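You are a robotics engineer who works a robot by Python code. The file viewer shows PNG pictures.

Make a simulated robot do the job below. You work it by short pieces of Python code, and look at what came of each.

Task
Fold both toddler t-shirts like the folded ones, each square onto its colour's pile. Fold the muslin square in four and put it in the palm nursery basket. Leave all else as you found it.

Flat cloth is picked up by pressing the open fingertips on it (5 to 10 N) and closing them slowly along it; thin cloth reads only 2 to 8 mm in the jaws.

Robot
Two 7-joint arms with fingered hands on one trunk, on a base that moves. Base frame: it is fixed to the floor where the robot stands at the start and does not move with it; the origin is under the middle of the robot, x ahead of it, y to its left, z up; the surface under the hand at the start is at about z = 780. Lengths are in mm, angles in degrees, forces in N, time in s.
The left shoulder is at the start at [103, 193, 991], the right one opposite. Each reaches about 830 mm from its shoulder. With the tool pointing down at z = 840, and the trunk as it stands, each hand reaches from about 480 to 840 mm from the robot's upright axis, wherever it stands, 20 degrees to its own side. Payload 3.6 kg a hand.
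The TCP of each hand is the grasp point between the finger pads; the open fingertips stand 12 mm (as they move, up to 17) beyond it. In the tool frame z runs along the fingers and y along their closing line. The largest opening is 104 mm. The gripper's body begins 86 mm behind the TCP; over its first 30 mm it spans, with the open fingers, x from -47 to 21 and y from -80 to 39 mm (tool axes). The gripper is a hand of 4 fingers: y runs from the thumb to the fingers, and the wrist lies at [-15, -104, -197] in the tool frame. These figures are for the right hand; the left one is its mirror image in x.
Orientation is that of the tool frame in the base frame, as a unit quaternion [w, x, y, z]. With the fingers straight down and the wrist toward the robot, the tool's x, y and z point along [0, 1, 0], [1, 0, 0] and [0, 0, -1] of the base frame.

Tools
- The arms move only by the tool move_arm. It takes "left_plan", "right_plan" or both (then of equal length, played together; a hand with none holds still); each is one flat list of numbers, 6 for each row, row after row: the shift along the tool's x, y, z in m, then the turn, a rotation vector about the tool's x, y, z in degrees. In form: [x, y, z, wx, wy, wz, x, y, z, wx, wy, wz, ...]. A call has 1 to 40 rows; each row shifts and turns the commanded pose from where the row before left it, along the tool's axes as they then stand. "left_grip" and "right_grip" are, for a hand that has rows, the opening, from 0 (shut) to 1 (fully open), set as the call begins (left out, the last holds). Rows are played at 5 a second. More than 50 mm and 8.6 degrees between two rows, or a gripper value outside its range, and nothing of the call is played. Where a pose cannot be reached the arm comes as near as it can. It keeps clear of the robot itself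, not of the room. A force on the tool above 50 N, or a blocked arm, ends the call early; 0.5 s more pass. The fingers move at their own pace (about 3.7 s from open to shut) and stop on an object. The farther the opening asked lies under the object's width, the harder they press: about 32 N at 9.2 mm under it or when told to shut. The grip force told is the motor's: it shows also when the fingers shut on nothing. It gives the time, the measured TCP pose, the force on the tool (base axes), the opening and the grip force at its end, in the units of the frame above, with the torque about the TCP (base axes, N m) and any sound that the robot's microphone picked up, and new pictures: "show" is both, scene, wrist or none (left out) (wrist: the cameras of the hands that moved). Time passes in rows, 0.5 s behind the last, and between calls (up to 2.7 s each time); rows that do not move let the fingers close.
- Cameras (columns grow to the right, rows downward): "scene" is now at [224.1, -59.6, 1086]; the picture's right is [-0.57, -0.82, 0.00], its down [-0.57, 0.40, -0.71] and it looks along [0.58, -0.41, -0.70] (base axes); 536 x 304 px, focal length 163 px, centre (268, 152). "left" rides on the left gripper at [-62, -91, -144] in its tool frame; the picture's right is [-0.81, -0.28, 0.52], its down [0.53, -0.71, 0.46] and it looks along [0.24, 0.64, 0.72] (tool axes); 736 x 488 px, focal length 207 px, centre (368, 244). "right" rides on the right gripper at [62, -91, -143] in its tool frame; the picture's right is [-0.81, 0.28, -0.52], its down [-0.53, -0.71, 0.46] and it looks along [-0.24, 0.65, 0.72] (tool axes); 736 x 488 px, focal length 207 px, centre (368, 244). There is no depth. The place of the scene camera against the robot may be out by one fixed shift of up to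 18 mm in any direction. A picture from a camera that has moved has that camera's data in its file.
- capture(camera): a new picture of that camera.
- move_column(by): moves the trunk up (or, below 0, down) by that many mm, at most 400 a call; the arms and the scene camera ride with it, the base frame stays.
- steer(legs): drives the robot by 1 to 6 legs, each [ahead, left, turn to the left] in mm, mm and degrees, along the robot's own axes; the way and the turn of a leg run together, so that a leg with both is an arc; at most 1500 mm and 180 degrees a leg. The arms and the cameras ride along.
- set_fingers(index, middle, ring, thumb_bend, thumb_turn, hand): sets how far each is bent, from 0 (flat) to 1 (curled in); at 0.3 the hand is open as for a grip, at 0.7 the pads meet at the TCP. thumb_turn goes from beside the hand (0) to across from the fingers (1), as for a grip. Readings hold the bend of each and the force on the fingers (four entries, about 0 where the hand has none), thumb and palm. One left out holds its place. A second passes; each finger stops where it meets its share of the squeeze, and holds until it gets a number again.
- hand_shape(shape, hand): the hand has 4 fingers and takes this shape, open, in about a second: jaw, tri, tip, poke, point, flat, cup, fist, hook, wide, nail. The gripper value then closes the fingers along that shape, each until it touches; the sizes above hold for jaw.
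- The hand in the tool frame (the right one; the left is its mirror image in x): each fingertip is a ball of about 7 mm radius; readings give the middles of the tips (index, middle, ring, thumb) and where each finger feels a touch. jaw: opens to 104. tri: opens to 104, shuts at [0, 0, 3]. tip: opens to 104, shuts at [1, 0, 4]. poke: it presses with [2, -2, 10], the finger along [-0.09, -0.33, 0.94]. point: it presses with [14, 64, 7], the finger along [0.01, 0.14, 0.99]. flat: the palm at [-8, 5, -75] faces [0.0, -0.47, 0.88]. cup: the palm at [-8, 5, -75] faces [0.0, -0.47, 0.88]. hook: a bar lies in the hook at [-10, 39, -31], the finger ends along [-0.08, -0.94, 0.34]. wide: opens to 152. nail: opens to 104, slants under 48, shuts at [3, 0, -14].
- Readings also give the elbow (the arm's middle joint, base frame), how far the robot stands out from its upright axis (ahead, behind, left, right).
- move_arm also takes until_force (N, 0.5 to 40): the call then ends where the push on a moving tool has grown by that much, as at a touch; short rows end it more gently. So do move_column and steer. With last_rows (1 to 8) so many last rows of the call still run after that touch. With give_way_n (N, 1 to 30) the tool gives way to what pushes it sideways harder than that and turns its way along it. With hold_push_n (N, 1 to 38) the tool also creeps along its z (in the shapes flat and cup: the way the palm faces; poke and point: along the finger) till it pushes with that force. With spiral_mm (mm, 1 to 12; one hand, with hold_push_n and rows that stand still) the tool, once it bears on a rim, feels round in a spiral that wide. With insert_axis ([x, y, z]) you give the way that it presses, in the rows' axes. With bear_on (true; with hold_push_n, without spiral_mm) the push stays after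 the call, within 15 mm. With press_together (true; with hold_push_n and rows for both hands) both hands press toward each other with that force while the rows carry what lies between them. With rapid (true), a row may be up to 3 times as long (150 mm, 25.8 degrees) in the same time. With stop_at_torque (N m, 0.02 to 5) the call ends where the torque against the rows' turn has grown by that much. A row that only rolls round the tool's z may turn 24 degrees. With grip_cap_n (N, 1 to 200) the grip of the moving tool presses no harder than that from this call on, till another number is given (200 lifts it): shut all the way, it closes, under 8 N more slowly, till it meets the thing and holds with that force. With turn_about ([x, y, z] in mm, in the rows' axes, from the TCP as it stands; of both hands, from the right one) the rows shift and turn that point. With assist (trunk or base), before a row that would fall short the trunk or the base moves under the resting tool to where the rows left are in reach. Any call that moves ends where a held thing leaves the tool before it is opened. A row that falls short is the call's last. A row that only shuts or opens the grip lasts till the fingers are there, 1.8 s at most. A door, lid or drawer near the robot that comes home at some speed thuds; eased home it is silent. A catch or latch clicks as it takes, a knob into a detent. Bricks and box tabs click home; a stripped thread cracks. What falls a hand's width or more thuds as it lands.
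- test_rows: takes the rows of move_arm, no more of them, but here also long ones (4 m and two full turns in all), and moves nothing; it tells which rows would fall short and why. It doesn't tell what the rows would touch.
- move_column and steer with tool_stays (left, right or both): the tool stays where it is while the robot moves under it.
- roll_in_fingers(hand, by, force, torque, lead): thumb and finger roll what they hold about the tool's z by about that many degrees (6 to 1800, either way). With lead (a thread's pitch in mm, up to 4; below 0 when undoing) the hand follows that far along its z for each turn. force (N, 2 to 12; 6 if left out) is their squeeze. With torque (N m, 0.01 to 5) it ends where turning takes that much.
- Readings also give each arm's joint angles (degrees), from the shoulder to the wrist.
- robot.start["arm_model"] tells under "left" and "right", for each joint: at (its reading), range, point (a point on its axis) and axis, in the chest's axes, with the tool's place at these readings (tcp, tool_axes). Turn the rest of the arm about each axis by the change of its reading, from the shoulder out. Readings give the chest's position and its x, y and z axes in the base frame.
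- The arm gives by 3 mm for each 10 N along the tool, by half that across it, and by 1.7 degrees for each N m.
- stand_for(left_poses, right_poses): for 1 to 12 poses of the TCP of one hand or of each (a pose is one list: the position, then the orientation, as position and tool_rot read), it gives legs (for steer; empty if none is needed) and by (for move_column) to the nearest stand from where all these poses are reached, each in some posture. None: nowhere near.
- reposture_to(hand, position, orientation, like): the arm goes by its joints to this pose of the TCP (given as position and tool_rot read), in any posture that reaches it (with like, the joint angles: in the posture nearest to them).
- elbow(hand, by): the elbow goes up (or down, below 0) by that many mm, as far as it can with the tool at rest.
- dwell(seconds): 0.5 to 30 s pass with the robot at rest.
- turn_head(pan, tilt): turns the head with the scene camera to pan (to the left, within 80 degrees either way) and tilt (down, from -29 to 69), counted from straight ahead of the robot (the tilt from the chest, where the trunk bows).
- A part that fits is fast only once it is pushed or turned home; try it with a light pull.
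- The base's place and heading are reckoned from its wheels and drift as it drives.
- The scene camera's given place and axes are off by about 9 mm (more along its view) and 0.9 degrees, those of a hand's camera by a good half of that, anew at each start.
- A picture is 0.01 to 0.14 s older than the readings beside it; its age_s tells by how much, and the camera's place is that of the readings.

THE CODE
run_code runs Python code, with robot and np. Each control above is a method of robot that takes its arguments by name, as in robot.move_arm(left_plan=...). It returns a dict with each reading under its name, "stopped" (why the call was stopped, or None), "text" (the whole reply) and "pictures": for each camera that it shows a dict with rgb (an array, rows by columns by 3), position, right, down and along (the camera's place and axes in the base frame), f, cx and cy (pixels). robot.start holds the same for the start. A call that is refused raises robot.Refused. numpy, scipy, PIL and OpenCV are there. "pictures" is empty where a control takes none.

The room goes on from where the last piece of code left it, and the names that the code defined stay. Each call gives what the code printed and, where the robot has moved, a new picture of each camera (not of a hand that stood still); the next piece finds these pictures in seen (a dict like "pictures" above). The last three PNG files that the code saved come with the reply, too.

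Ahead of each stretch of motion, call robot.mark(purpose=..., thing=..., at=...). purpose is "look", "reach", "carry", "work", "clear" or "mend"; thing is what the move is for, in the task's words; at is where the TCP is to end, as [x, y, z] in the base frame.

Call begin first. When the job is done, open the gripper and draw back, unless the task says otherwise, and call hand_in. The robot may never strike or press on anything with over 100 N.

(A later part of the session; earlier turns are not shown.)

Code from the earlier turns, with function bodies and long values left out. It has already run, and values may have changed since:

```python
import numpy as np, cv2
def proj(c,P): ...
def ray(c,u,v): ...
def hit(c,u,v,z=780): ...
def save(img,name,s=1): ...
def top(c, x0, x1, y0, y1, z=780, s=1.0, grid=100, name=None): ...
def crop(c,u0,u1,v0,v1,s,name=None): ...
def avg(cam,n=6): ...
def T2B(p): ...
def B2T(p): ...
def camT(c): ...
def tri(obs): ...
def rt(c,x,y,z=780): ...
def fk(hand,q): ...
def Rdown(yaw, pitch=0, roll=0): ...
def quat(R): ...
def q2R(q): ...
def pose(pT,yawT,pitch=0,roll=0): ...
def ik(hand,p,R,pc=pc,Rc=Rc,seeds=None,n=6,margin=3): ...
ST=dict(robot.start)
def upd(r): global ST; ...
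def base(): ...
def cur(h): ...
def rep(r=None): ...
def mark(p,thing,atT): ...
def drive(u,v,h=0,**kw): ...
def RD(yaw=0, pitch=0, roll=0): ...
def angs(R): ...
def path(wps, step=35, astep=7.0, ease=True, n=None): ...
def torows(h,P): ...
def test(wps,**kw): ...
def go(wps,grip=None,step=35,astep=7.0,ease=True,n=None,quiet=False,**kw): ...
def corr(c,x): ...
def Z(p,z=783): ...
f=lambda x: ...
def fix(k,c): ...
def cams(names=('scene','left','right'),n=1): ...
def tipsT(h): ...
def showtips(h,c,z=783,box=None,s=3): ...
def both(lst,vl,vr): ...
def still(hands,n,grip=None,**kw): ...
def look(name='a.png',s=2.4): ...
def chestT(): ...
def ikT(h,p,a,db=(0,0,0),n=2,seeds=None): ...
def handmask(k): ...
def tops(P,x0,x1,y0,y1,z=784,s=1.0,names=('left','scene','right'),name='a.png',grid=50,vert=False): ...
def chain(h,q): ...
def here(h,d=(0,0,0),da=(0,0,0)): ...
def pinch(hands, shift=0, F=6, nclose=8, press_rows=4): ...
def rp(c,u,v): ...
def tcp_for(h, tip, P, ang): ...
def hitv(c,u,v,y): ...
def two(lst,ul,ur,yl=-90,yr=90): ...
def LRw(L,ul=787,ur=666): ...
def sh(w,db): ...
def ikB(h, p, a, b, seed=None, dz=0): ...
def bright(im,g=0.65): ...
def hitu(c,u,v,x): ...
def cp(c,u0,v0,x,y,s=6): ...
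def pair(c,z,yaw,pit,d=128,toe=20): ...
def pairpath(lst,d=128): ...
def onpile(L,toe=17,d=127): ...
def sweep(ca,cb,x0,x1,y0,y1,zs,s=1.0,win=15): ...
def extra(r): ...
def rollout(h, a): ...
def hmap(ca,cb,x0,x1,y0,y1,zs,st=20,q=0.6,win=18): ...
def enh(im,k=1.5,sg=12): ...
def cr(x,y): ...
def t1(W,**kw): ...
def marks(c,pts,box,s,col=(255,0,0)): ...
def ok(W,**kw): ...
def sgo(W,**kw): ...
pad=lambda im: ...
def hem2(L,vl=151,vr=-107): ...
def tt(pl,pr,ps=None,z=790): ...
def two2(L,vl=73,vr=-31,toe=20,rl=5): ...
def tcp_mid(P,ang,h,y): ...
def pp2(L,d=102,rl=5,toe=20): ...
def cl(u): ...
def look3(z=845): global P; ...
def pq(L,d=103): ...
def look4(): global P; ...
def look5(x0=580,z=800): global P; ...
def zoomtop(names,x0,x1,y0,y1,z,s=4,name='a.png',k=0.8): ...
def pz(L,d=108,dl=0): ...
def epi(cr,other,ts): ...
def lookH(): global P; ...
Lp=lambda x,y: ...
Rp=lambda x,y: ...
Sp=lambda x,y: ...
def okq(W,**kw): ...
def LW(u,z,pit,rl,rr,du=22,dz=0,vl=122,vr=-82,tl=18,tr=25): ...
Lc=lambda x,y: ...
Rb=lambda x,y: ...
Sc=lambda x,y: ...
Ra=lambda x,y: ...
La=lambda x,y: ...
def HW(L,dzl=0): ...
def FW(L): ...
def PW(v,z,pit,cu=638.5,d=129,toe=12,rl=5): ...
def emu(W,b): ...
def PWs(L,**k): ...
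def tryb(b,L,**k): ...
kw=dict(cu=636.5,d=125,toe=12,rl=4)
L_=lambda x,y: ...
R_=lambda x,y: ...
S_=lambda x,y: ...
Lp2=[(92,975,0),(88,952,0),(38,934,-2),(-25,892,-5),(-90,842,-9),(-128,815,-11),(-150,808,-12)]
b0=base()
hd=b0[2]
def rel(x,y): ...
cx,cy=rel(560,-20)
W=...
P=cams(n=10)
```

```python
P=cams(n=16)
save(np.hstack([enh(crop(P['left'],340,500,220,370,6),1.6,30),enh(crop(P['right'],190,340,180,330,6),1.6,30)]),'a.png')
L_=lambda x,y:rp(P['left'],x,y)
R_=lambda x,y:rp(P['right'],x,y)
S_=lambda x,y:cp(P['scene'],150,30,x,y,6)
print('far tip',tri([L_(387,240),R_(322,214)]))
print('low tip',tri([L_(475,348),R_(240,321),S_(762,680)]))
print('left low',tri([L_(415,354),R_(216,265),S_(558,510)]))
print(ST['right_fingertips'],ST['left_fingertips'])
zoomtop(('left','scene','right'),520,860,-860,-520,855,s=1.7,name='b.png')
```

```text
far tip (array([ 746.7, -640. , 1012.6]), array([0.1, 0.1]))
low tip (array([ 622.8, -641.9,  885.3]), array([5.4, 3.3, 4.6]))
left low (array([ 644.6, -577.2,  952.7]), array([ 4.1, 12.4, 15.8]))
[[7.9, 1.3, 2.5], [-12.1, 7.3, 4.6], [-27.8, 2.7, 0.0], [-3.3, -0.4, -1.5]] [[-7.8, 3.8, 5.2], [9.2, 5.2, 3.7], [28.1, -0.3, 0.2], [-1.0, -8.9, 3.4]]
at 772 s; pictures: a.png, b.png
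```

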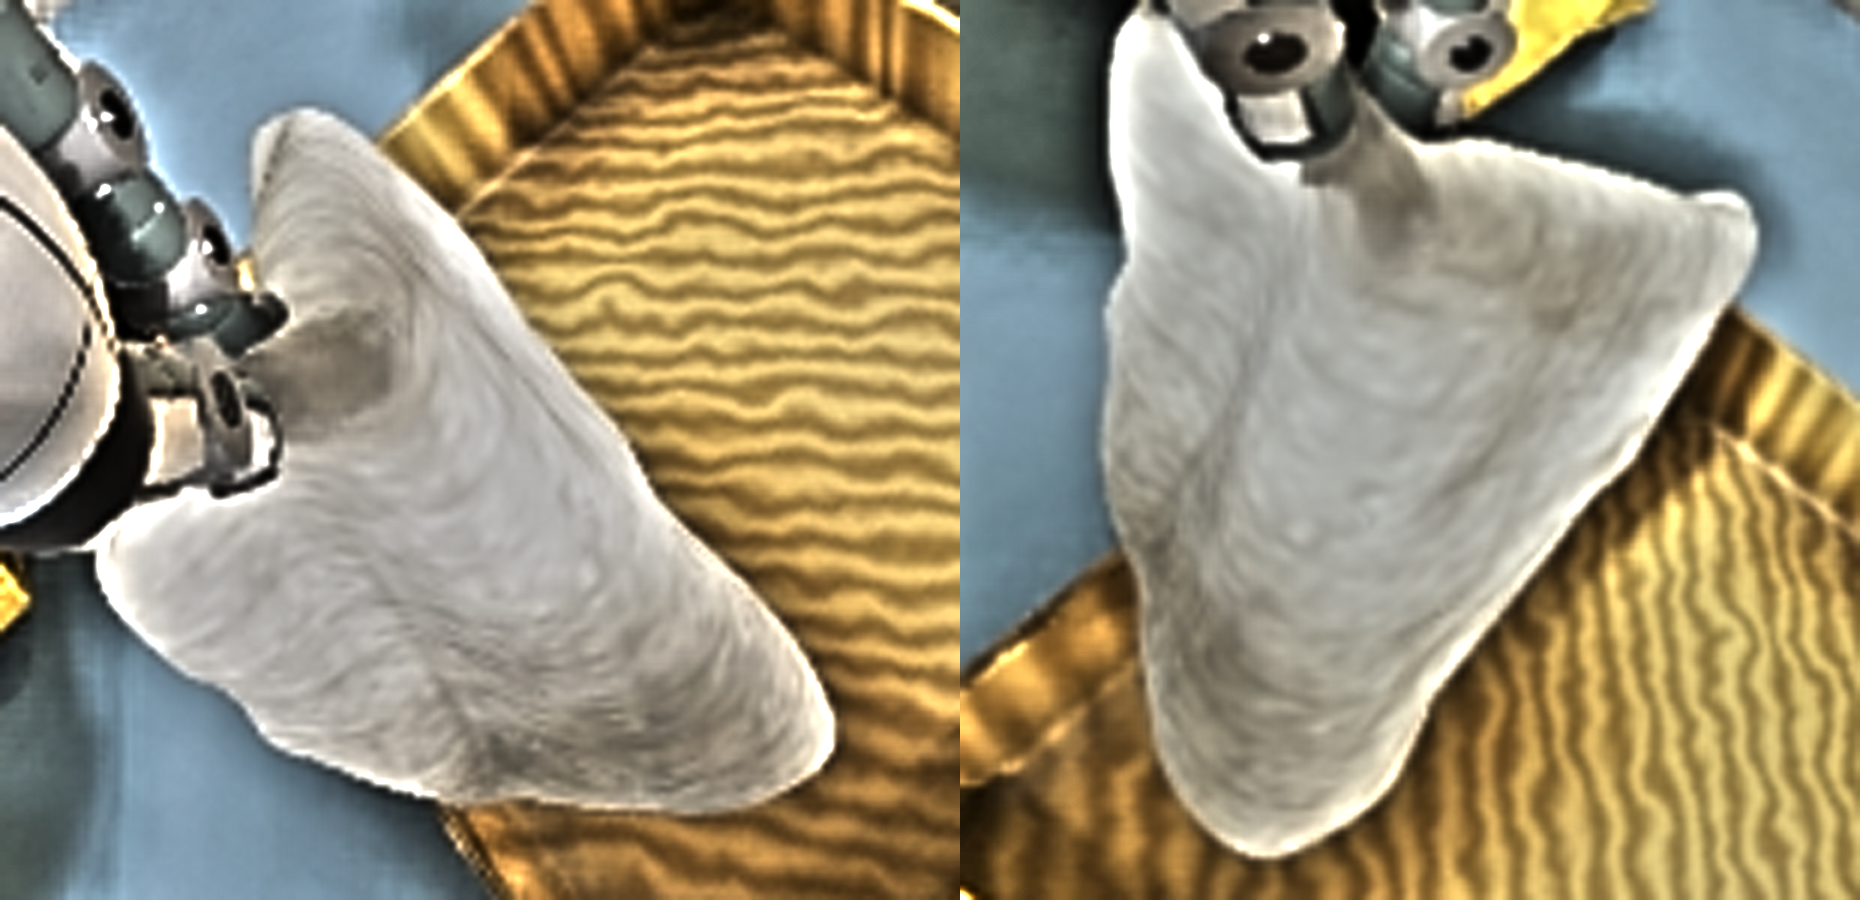

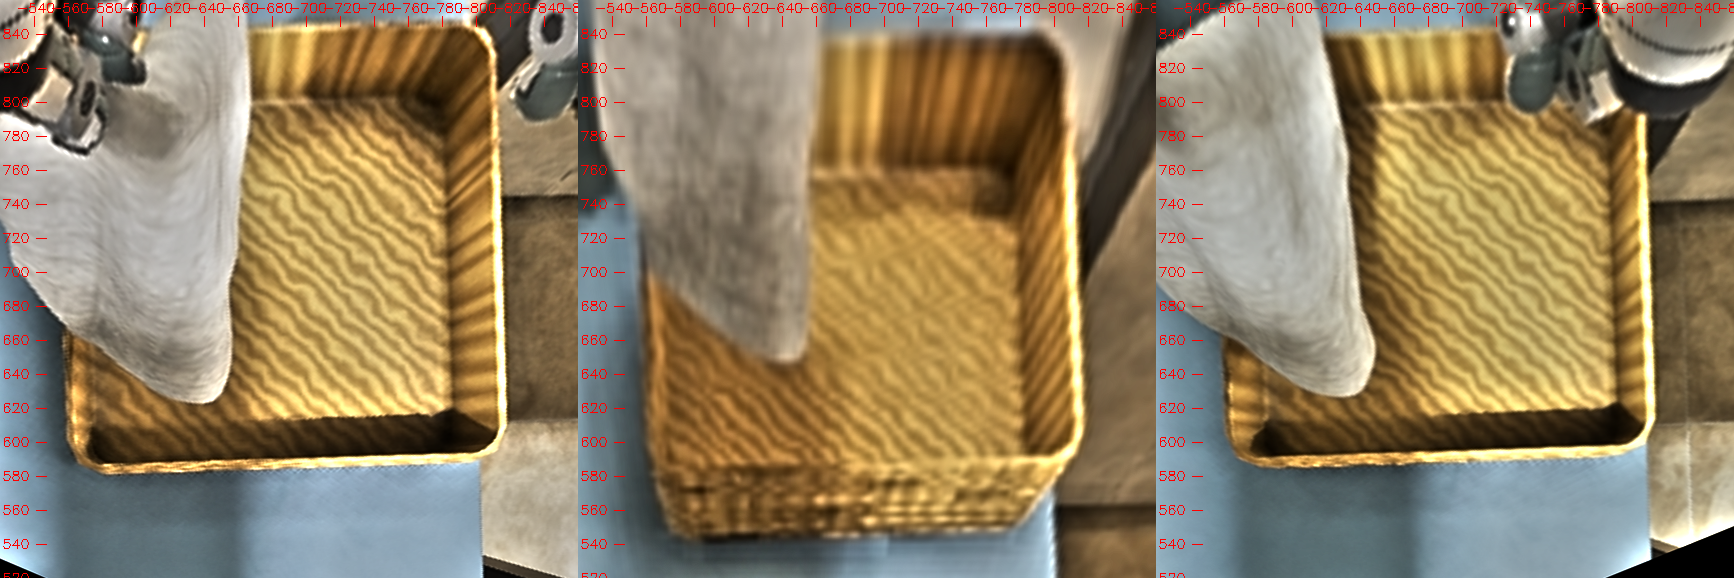

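```python
mark('mend','muslin square (take the closed corner again)',(675,-725,1050))
W={'left':[[665,-575,1062,-42,6,-4],[650,-555,1062,-75,15,-4]],'right':[[684,-738,1062,18,0,25],[678,-728,1058,25,0,52]]}
sgo(W,grip={'left':None,'right':0.42},step=14,astep=4.5)
P=cams(n=12)
save(np.hstack([enh(crop(P['left'],320,520,170,390,4),1.6,30),enh(crop(P['right'],200,400,170,390,4),1.6,30)]),'a.png')
save(enh(crop(P['scene'],190,350,20,170,8),0.9,25),'c.png')
```

```text
l [ 649.7 -553.9 1062.2] ang [-75.  15.  -4.] F [ 0.7 -0.5 -0.1] w 0.0 gf 31.8 ff [0.0, 0.0, 0.0, 0.1, 0.1, 0.0]
r [ 678.2 -727.4 1058.9] ang [25.  0. 52.] F [-0.4 -0.  -0.5] w 43.9 gf 0.1 ff [0.1, 0.0, 0.1, 0.1, 0.1, 0.0]
t 775.9 base [ 1.244e+02 -6.364e+02 -4.000e-01] chest [ 182. -635. 1131.]
at 777 s; pictures: scene, right, left, a.png, c.png
```

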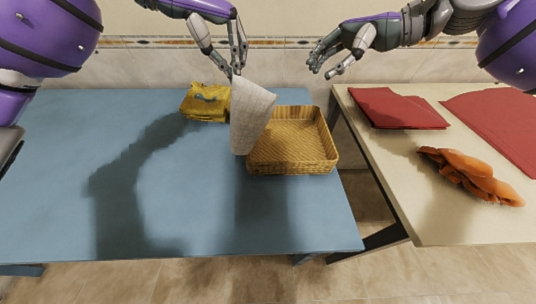

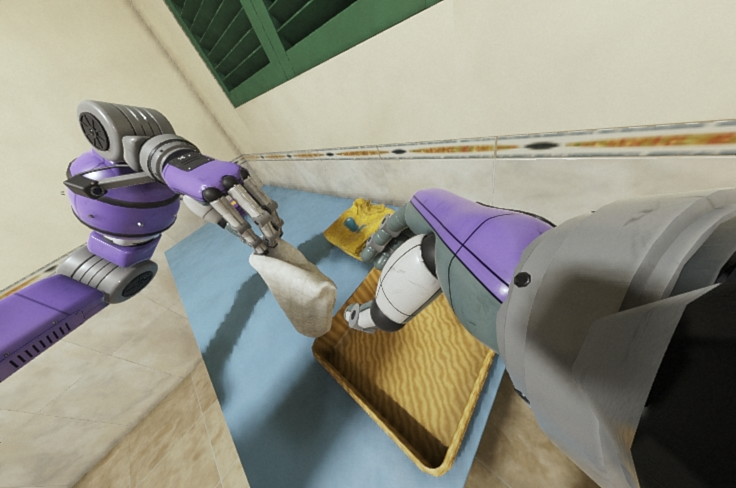

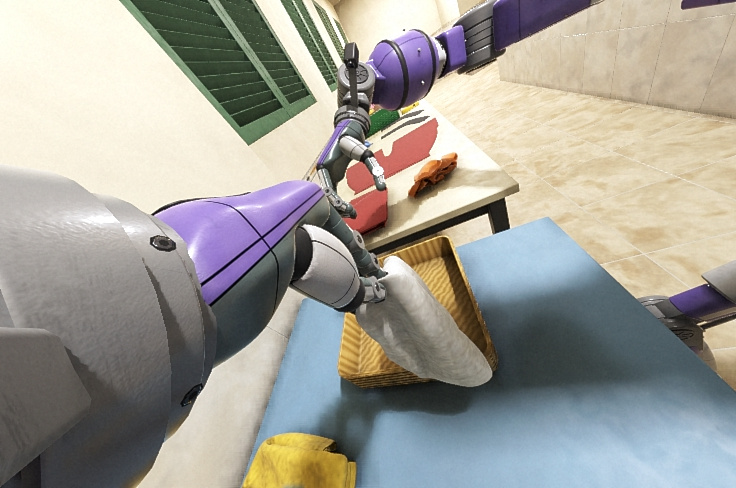

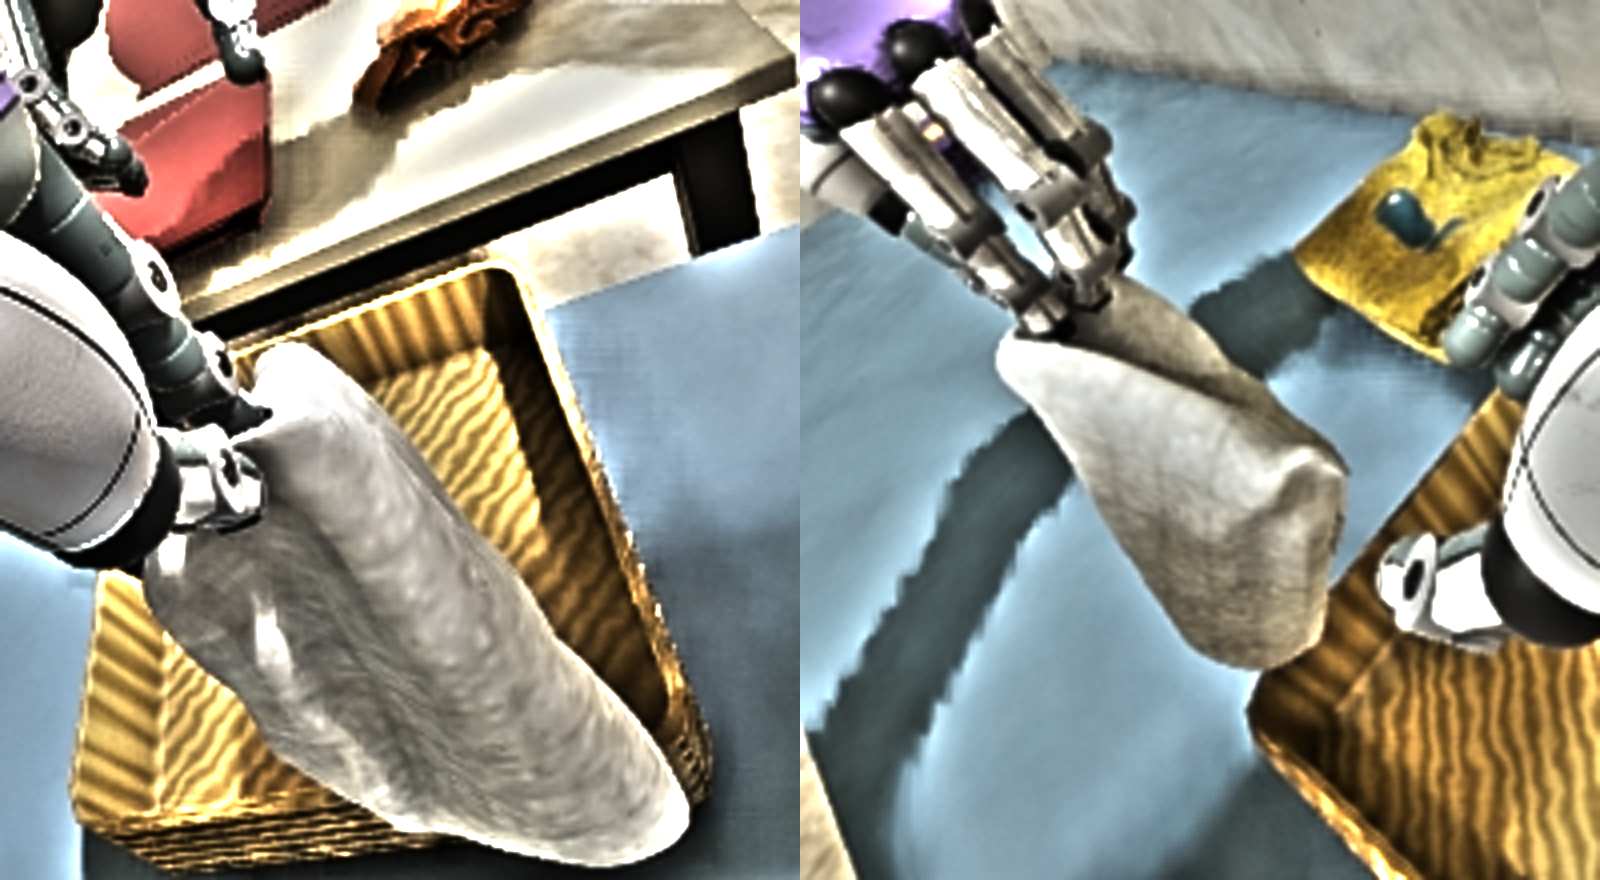

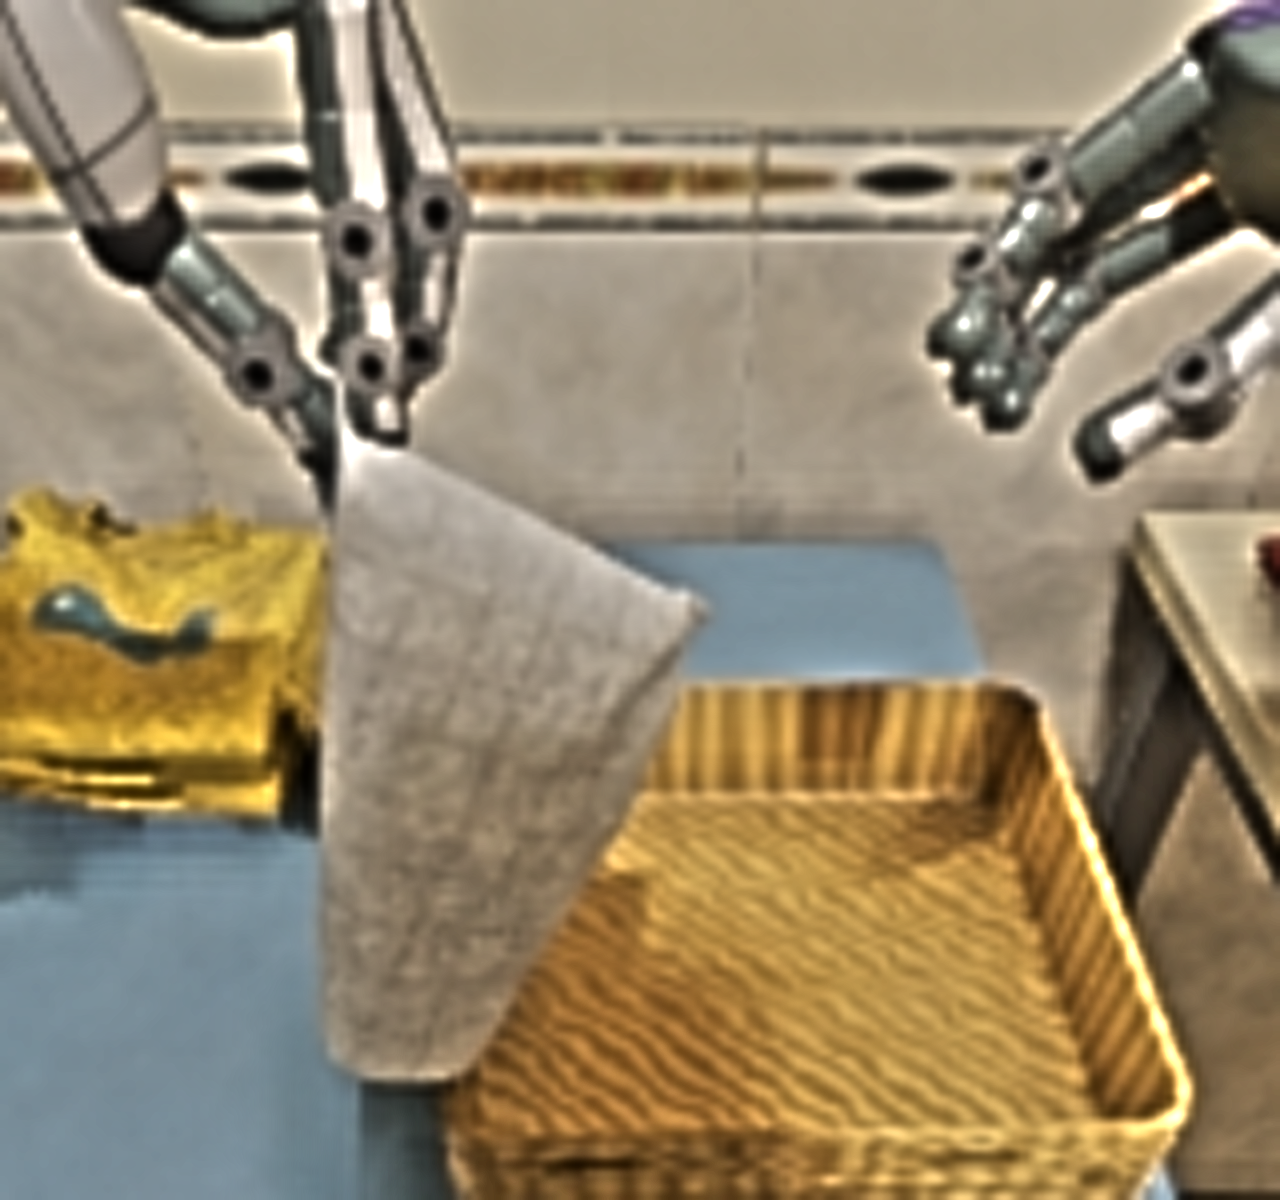

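```python
L_=lambda x,y:cp(P['left'],320,170,x,y,4)
R_=lambda x,y:cp(P['right'],200,170,x-800,y,4)
S_=lambda x,y:cp(P['scene'],190,20,x,y,8)
print('corner',tri([L_(285,345),R_(1312,462),S_(700,602)]),tri([R_(1312,462),S_(700,602)]),tri([L_(285,345),R_(1312,462)]))
print('low',tri([L_(675,835),R_(1240,665),S_(390,1080)]))
save(enh(crop(P['right'],270,370,235,345,10),1.8,30),'a.png')
print(tipsT('right').round(),tipsT('left').round())
```

```text
corner (array([ 661.6, -641.9, 1004.4]), array([5. , 6. , 1.6])) (array([ 665.4, -641.4, 1004.1]), array([3.3, 3.3])) (array([ 661.7, -640.7, 1005. ]), array([5.4, 5.4]))
low (array([ 602.3, -539.5,  852. ]), array([6.9, 2. , 6.6]))
[[ 702. -709. 1061.]
 [ 706. -719. 1048.]
 [ 712. -731. 1037.]
 [ 651. -739. 1057.]] [[ 644. -560. 1060.]
 [ 660. -558. 1059.]
 [ 677. -547. 1060.]
 [ 647. -547. 1057.]]
at 777 s; pictures: a.png
```

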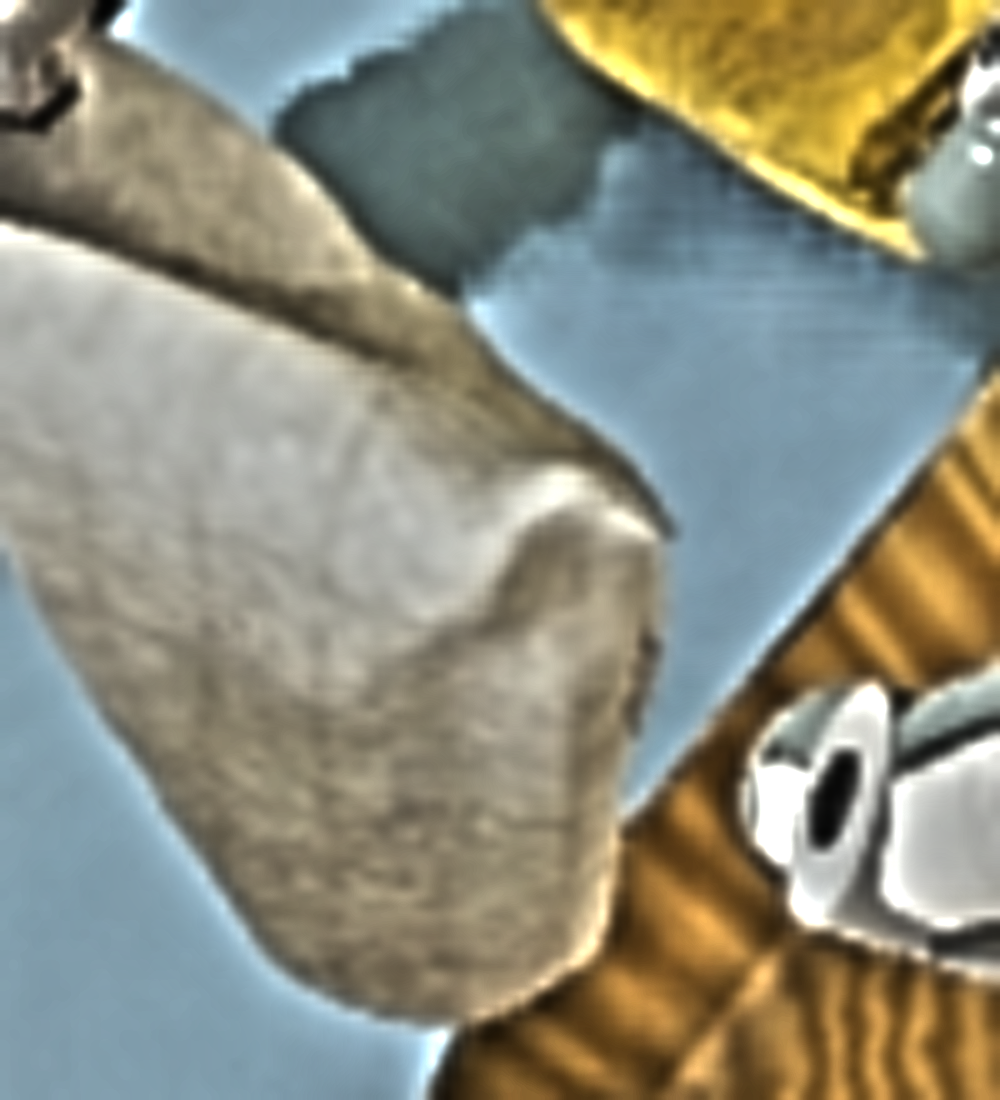

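```python
mark('mend','muslin square (take the closed corner again)',(657,-619,1000))
sgo({'right':[[668,-675,1026,14,0,58],[657,-619,1000,12,0,60]]},grip=0.52,step=14)
P=cams(n=6)
a=np.hstack([enh(crop(P['right'],270,420,215,365,5),1.6,30),enh(crop(P['scene'],220,320,55,155,7.5),0.9,25)])
save(a,'a.png')
```

```text
l [ 649.9 -553.7 1062. ] ang [-75.  15.  -4.] F [ 0.5 -0.4  0. ] w 0.0 gf 31.6 ff [0.1, 0.0, 0.1, 0.1, 0.0, 0.0]
r [ 655.9 -618.2  999.6] ang [13.  0. 60.] F [-0.3  0.3 -0.8] w 51.9 gf 0.0 ff [0.0, 0.0, 0.0, 0.0, 0.0, 0.0]
t 779.5 base [ 1.244e+02 -6.364e+02 -4.000e-01] chest [ 183. -635. 1130.]
at 780 s; pictures: scene, right, a.png
```

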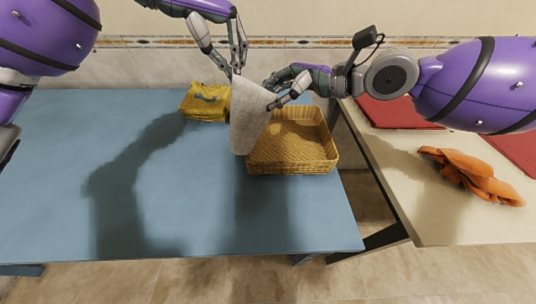

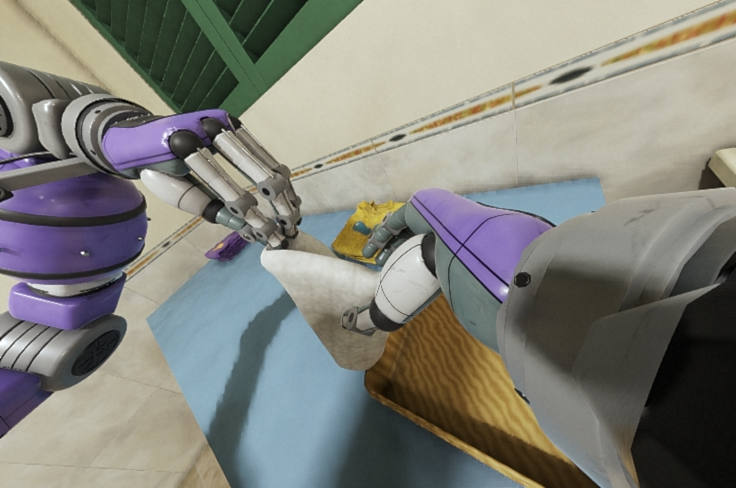

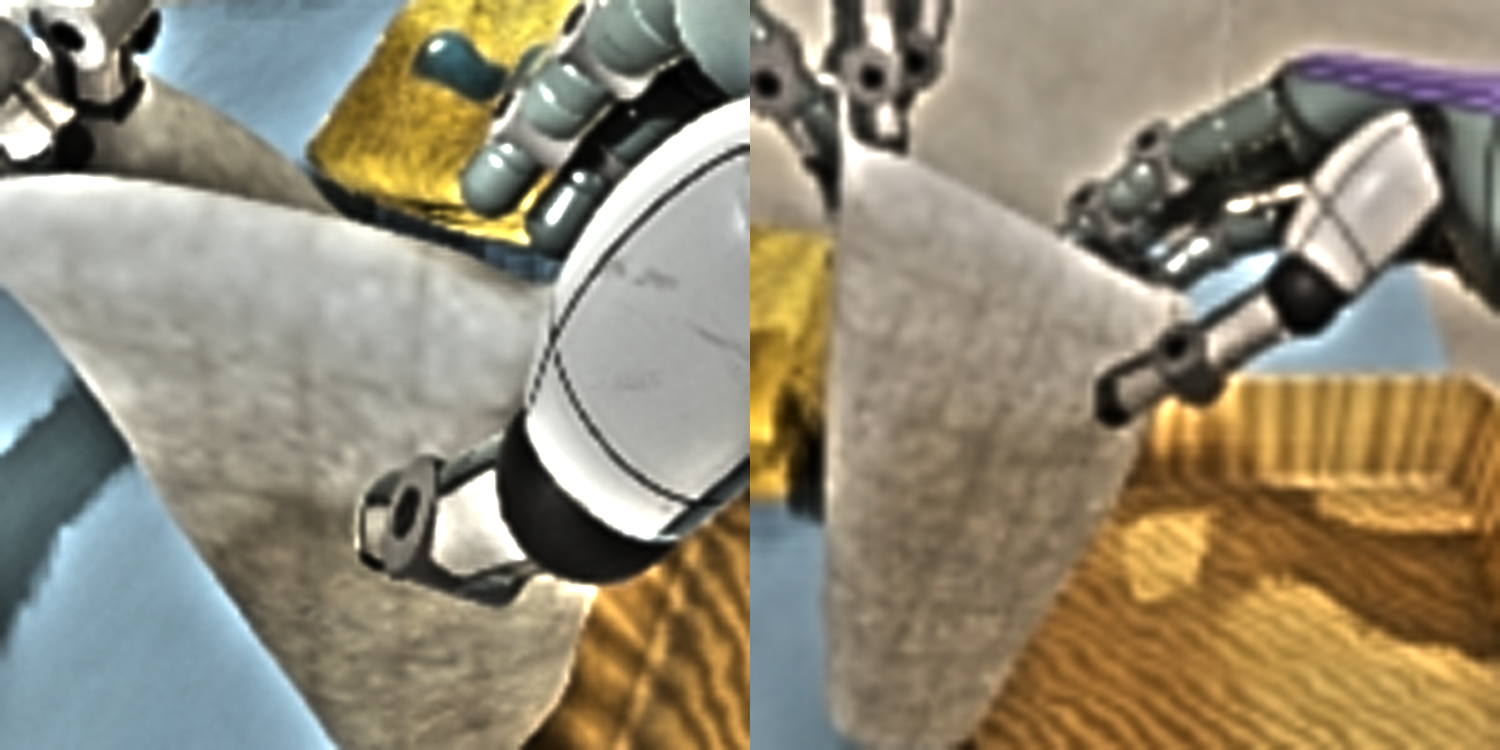

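```python
still(['right'],4,grip=0)
mark('carry','muslin square (to the palm nursery basket)',(740,-738,1062))
W={'left':[[675,-580,1062,-48,8,-5],[735,-628,1062,-18,0,-5]],'right':[[680,-668,1030,14,0,40],[735,-736,1062,16,0,14]]}
sgo(W,step=14,astep=4.5)
P=cams(n=12)
save(np.hstack([enh(crop(P['left'],320,560,170,410,4),1.6,30),enh(crop(P['right'],170,410,170,410,4),1.6,30)]),'a.png')
save(enh(crop(P['scene'],220,380,20,190,7),0.9,25),'c.png')
```

```text
l [ 649.8 -553.8 1062. ] ang [-75.  15.  -4.] F [ 0.7 -0.6 -0.1] w 0.0 gf 32.1 ff [0.1, 0.0, 0.0, 0.0, 0.0, 0.0]
r [ 656.  -618.7  999.5] ang [13.  0. 60.] F [-0.3  0.5 -0.3] w 0.0 gf 32.0 ff [0.1, 0.1, 0.1, 0.0, 0.1, 0.0]
t 782.5 base [ 1.244e+02 -6.364e+02 -4.000e-01] chest [ 182. -635. 1130.]
l [ 734.7 -628.3 1062.5] ang [-18.   0.  -5.] F [-0.1 -1.1  0. ] w 0.0 gf 32.5 ff [0.0, 0.0, 0.0, 0.0, 0.1, 0.0]
r [ 734.3 -736.2 1063. ] ang [16. -0. 14.] F [-0.3 -0.3 -1.2] w 0.0 gf 32.1 ff [0.0, 0.0, 0.0, 0.0, 0.0, 0.0]
t 786.7 base [ 1.244e+02 -6.364e+02 -4.000e-01] chest [ 182. -635. 1131.]
at 788 s; pictures: scene, right, left, a.png, c.png
```

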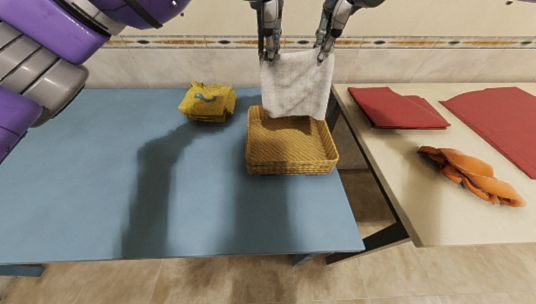

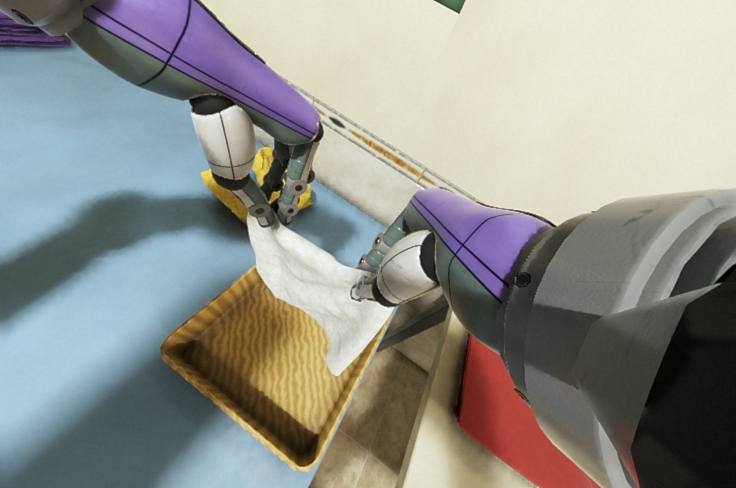

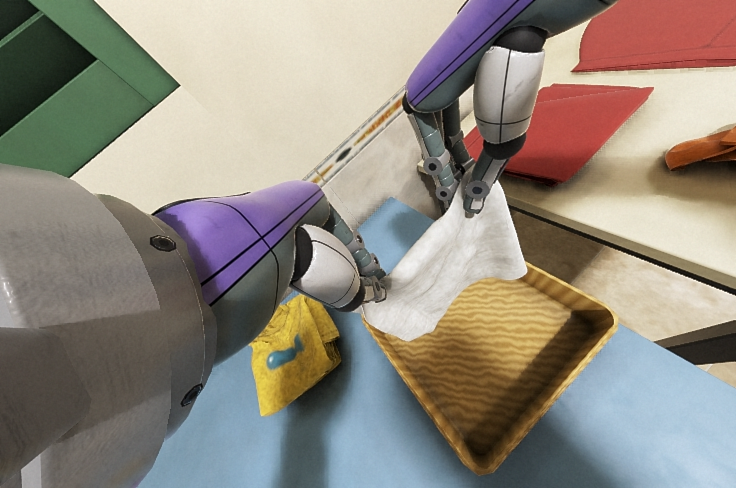

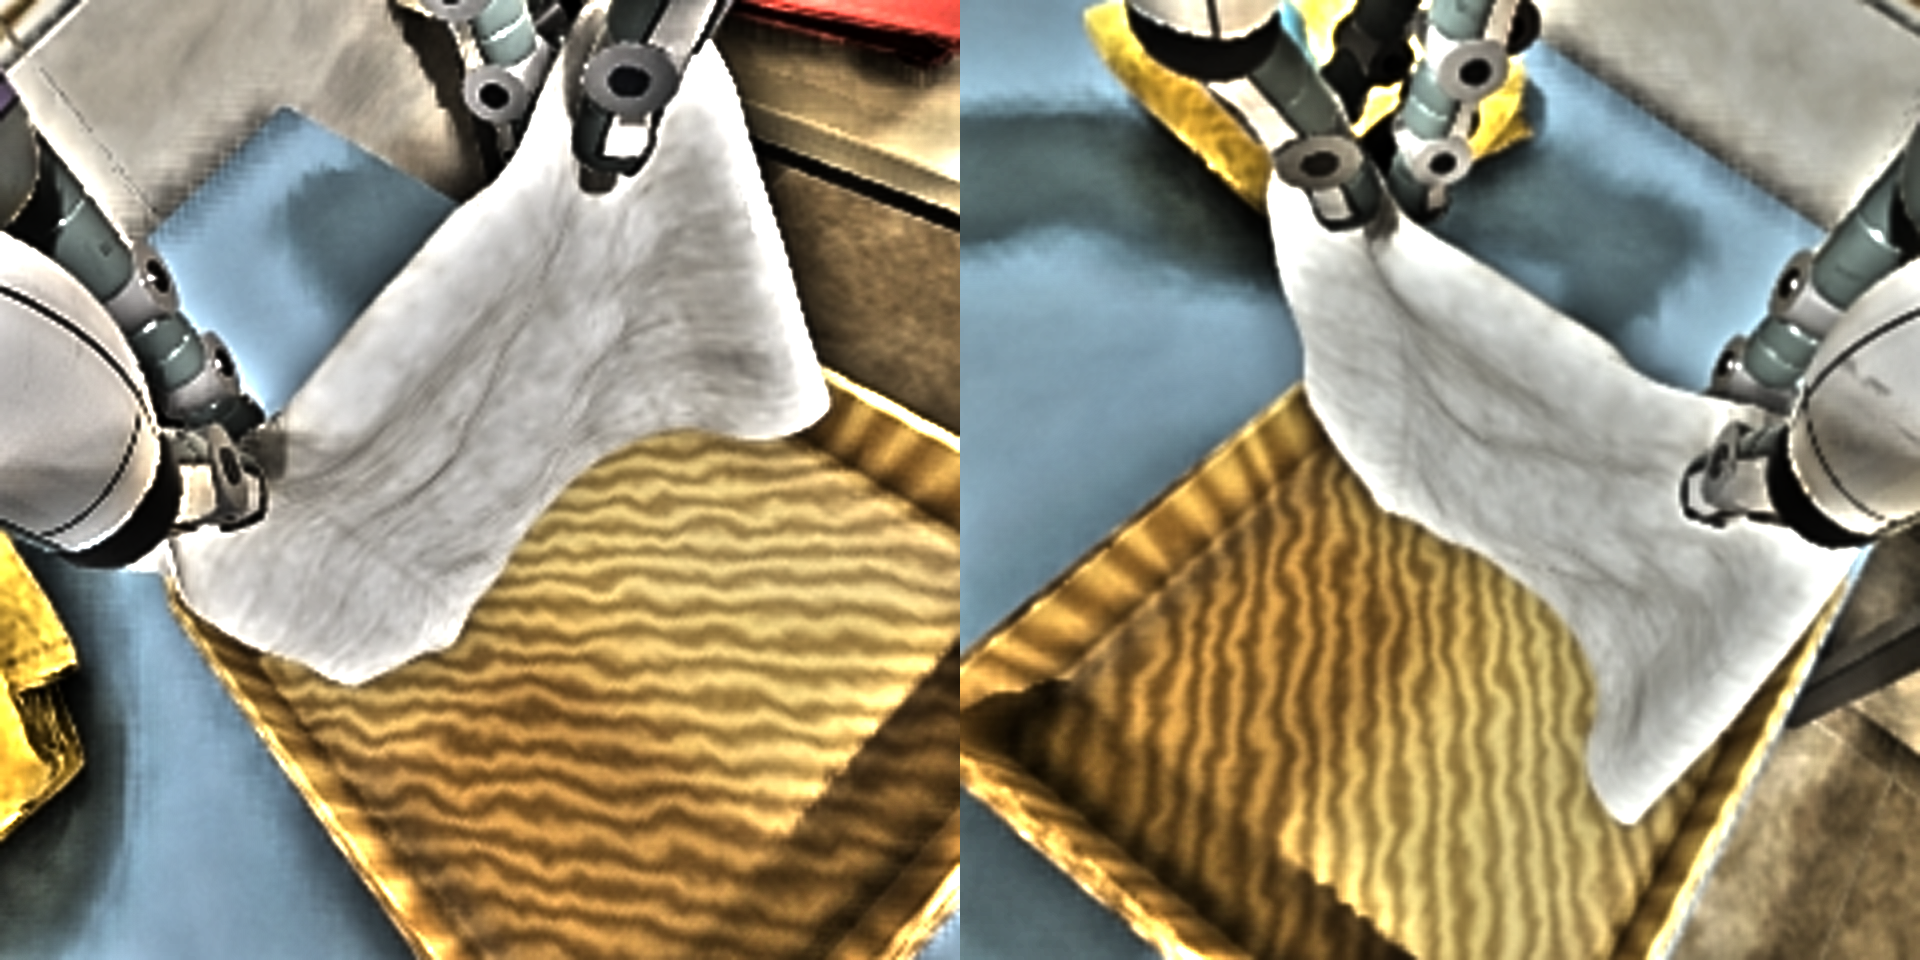

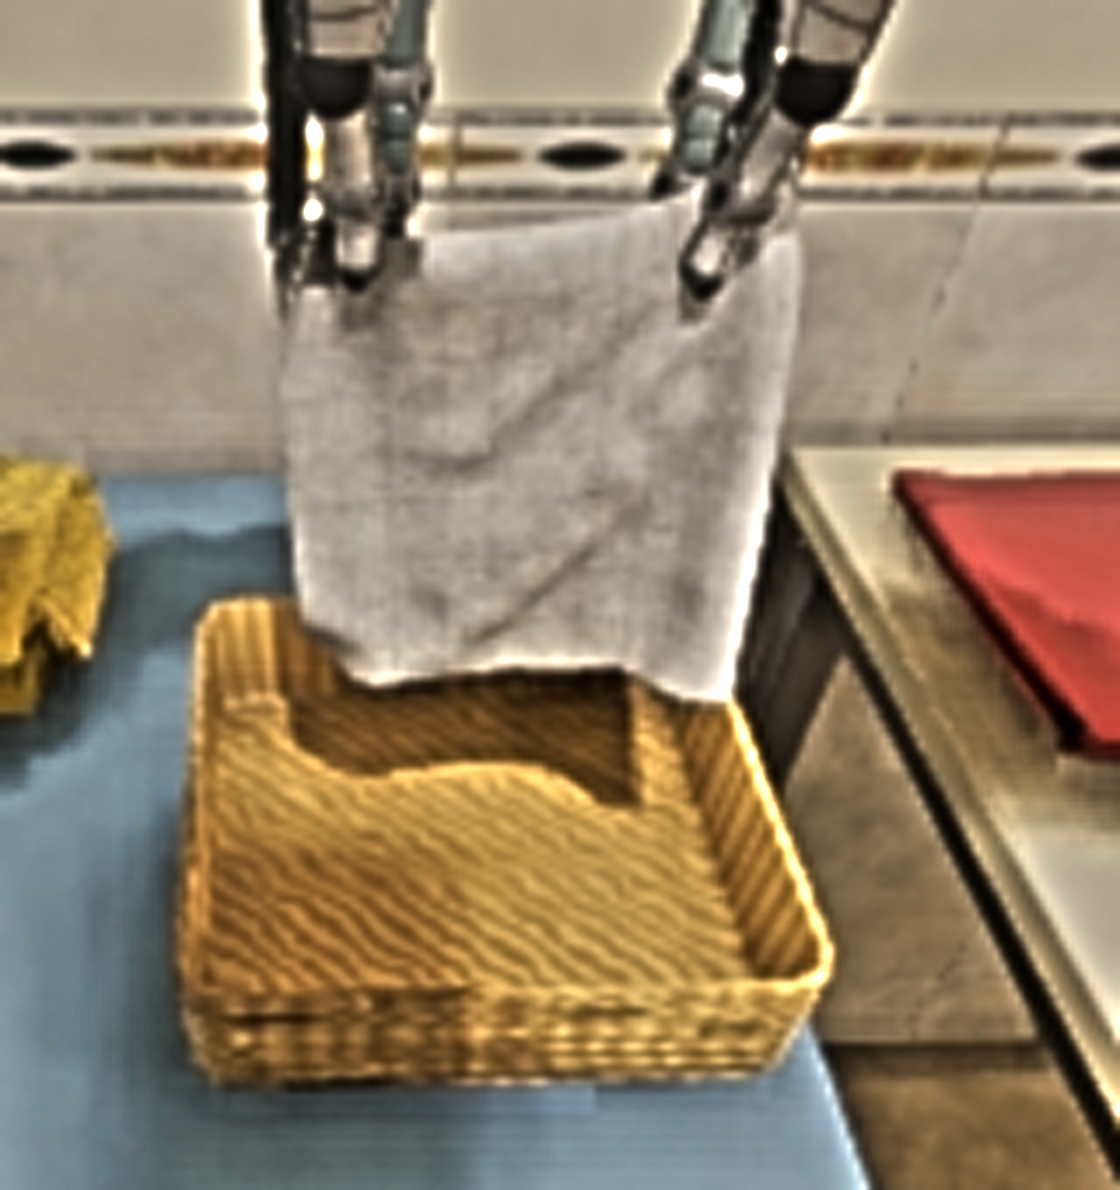

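```python
L_=lambda x,y:cp(P['left'],320,170,x,y,4)
R_=lambda x,y:cp(P['right'],170,170,x-960,y,4)
S_=lambda x,y:cp(P['scene'],220,20,x,y,7)
print('br',tri([L_(822,420),R_(1632,822),S_(722,700)]))
print('bl kink',tri([L_(450,648),R_(1385,510),S_(378,686)]))
print('bl',tri([L_(350,684),R_(1310,395),S_(305,625)]))
print('tr',tri([L_(712,40),S_(797,225)]))
print('top mid',tri([L_(460,205),R_(1615,355)]))
for z in(783,790):
    zoomtop(('left','scene','right'),560,860,-840,-540,z,s=2,name='a.png' if z==783 else 'b.png')
print(tipsT('right').round(),tipsT('left').round())
```

```text
br (array([ 685.4, -772.6,  913.7]), array([3. , 3.3, 1.8]))
bl kink (array([ 716.7, -638.2,  895. ]), array([1.4, 1.7, 1.9]))
bl (array([ 720.7, -605. ,  926.8]), array([1.3, 7.1, 6. ]))
tr (array([ 714.2, -760.5, 1072.2]), array([0.5, 0.5]))
top mid (array([ 722.4, -701.8, 1077.5]), array([0.7, 0.7]))
[[ 736. -727. 1060.]
 [ 740. -747. 1055.]
 [ 742. -762. 1055.]
 [ 724. -737. 1060.]] [[ 737. -637. 1058.]
 [ 742. -622. 1058.]
 [ 743. -602. 1060.]
 [ 726. -627. 1059.]]
at 788 s; pictures: a.png, b.png
```

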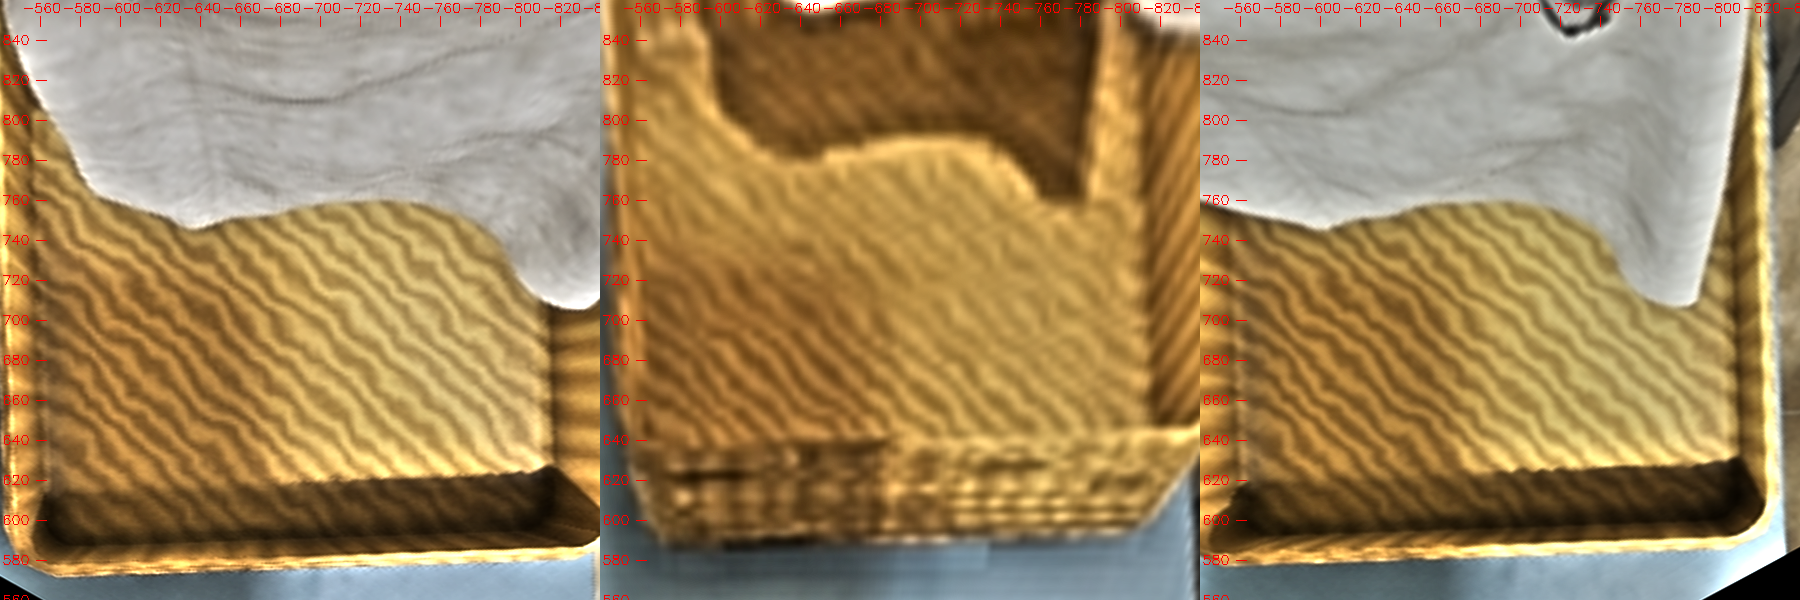

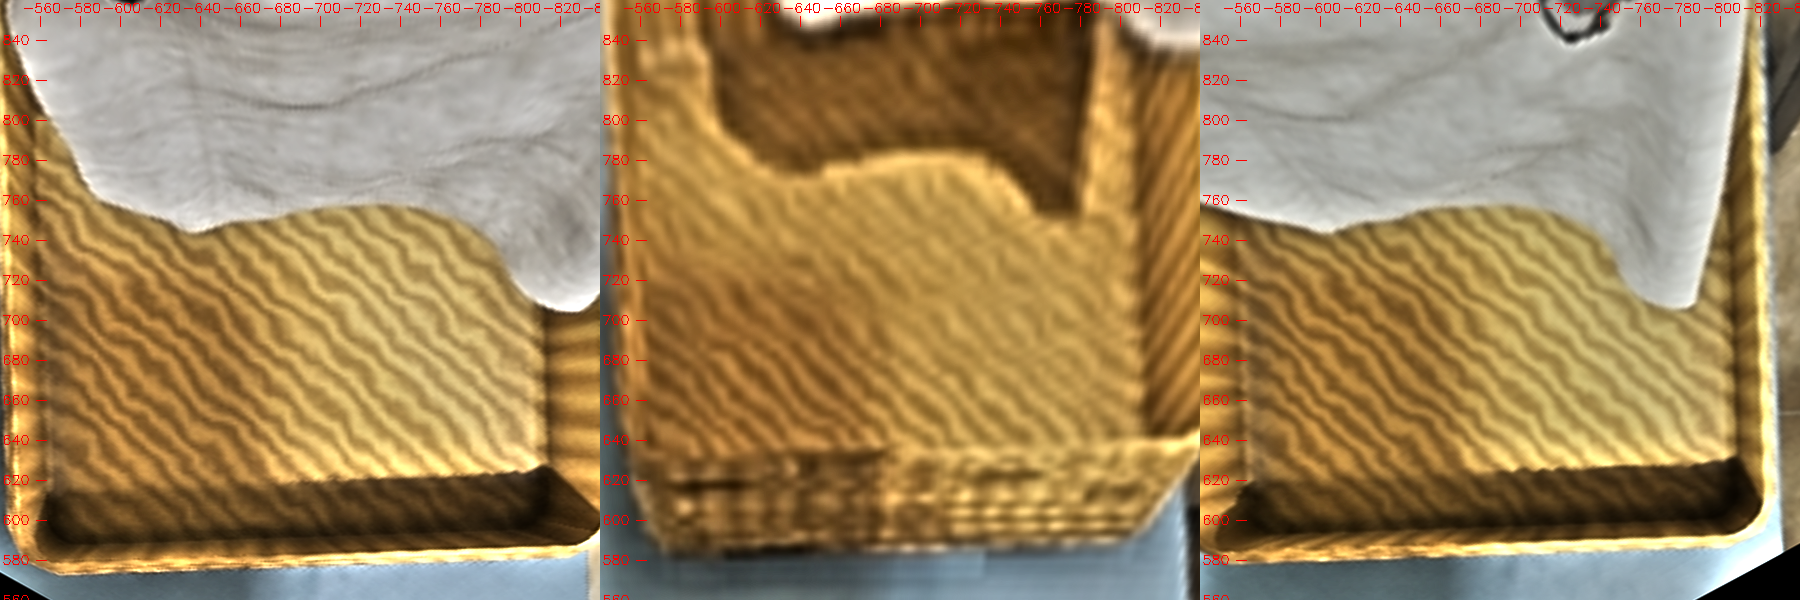

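```python
def BW(L):
    return {'left':[[u,-628,z,-18,p,-5] for u,z,p,du,dz,rl in L],'right':[[u+du,-735,z+dz,17,p,rl] for u,z,p,du,dz,rl in L]}
Lb=[(820,1065,10,0,-8,12),(890,1045,18,0,-10,12),(890,995,18,0,-10,12),(830,975,12,2,-10,11),(765,945,4,5,-8,10),(700,895,-5,8,-5,8),(660,856,-10,10,-2,7)]
print(ok(BW(Lb+[(648,812,-12,10,0,6)]),step=16))
```

```text
True
at 788 s; pictures: scene
```

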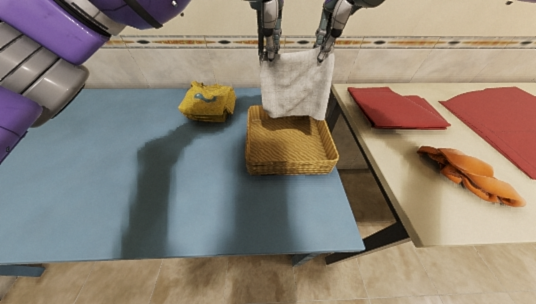

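```python
mark('carry','muslin square (into the palm nursery basket)',(658,-735,812))
sgo(BW([(820,1066,10,0,-8,12),(897,1045,20,3,-10,12)]),step=22)
P=cams(n=8)
save(np.hstack([enh(crop(P['left'],320,560,170,410,4),1.2,30),enh(crop(P['right'],170,410,170,410,4),1.2,30)]),'a.png')
save(enh(crop(P['scene'],220,380,20,190,7),0.9,25),'c.png')
```

```text
l [ 897.  -628.  1045.1] ang [-18.  20.  -5.] F [ 0.5 -0.7 -0.3] w 0.0 gf 32.7 ff [0.0, 0.1, 0.1, 0.1, 0.1, 0.1]
r [ 900.1 -734.4 1034.1] ang [17. 20. 12.] F [-0.3  0.2  0.1] w 0.0 gf 31.7 ff [0.1, 0.1, 0.0, 0.0, 0.0, 0.0]
t 789.9 base [ 1.244e+02 -6.364e+02 -4.000e-01] chest [ 183. -635. 1130.]
at 791 s; pictures: scene, right, left, a.png, c.png
```

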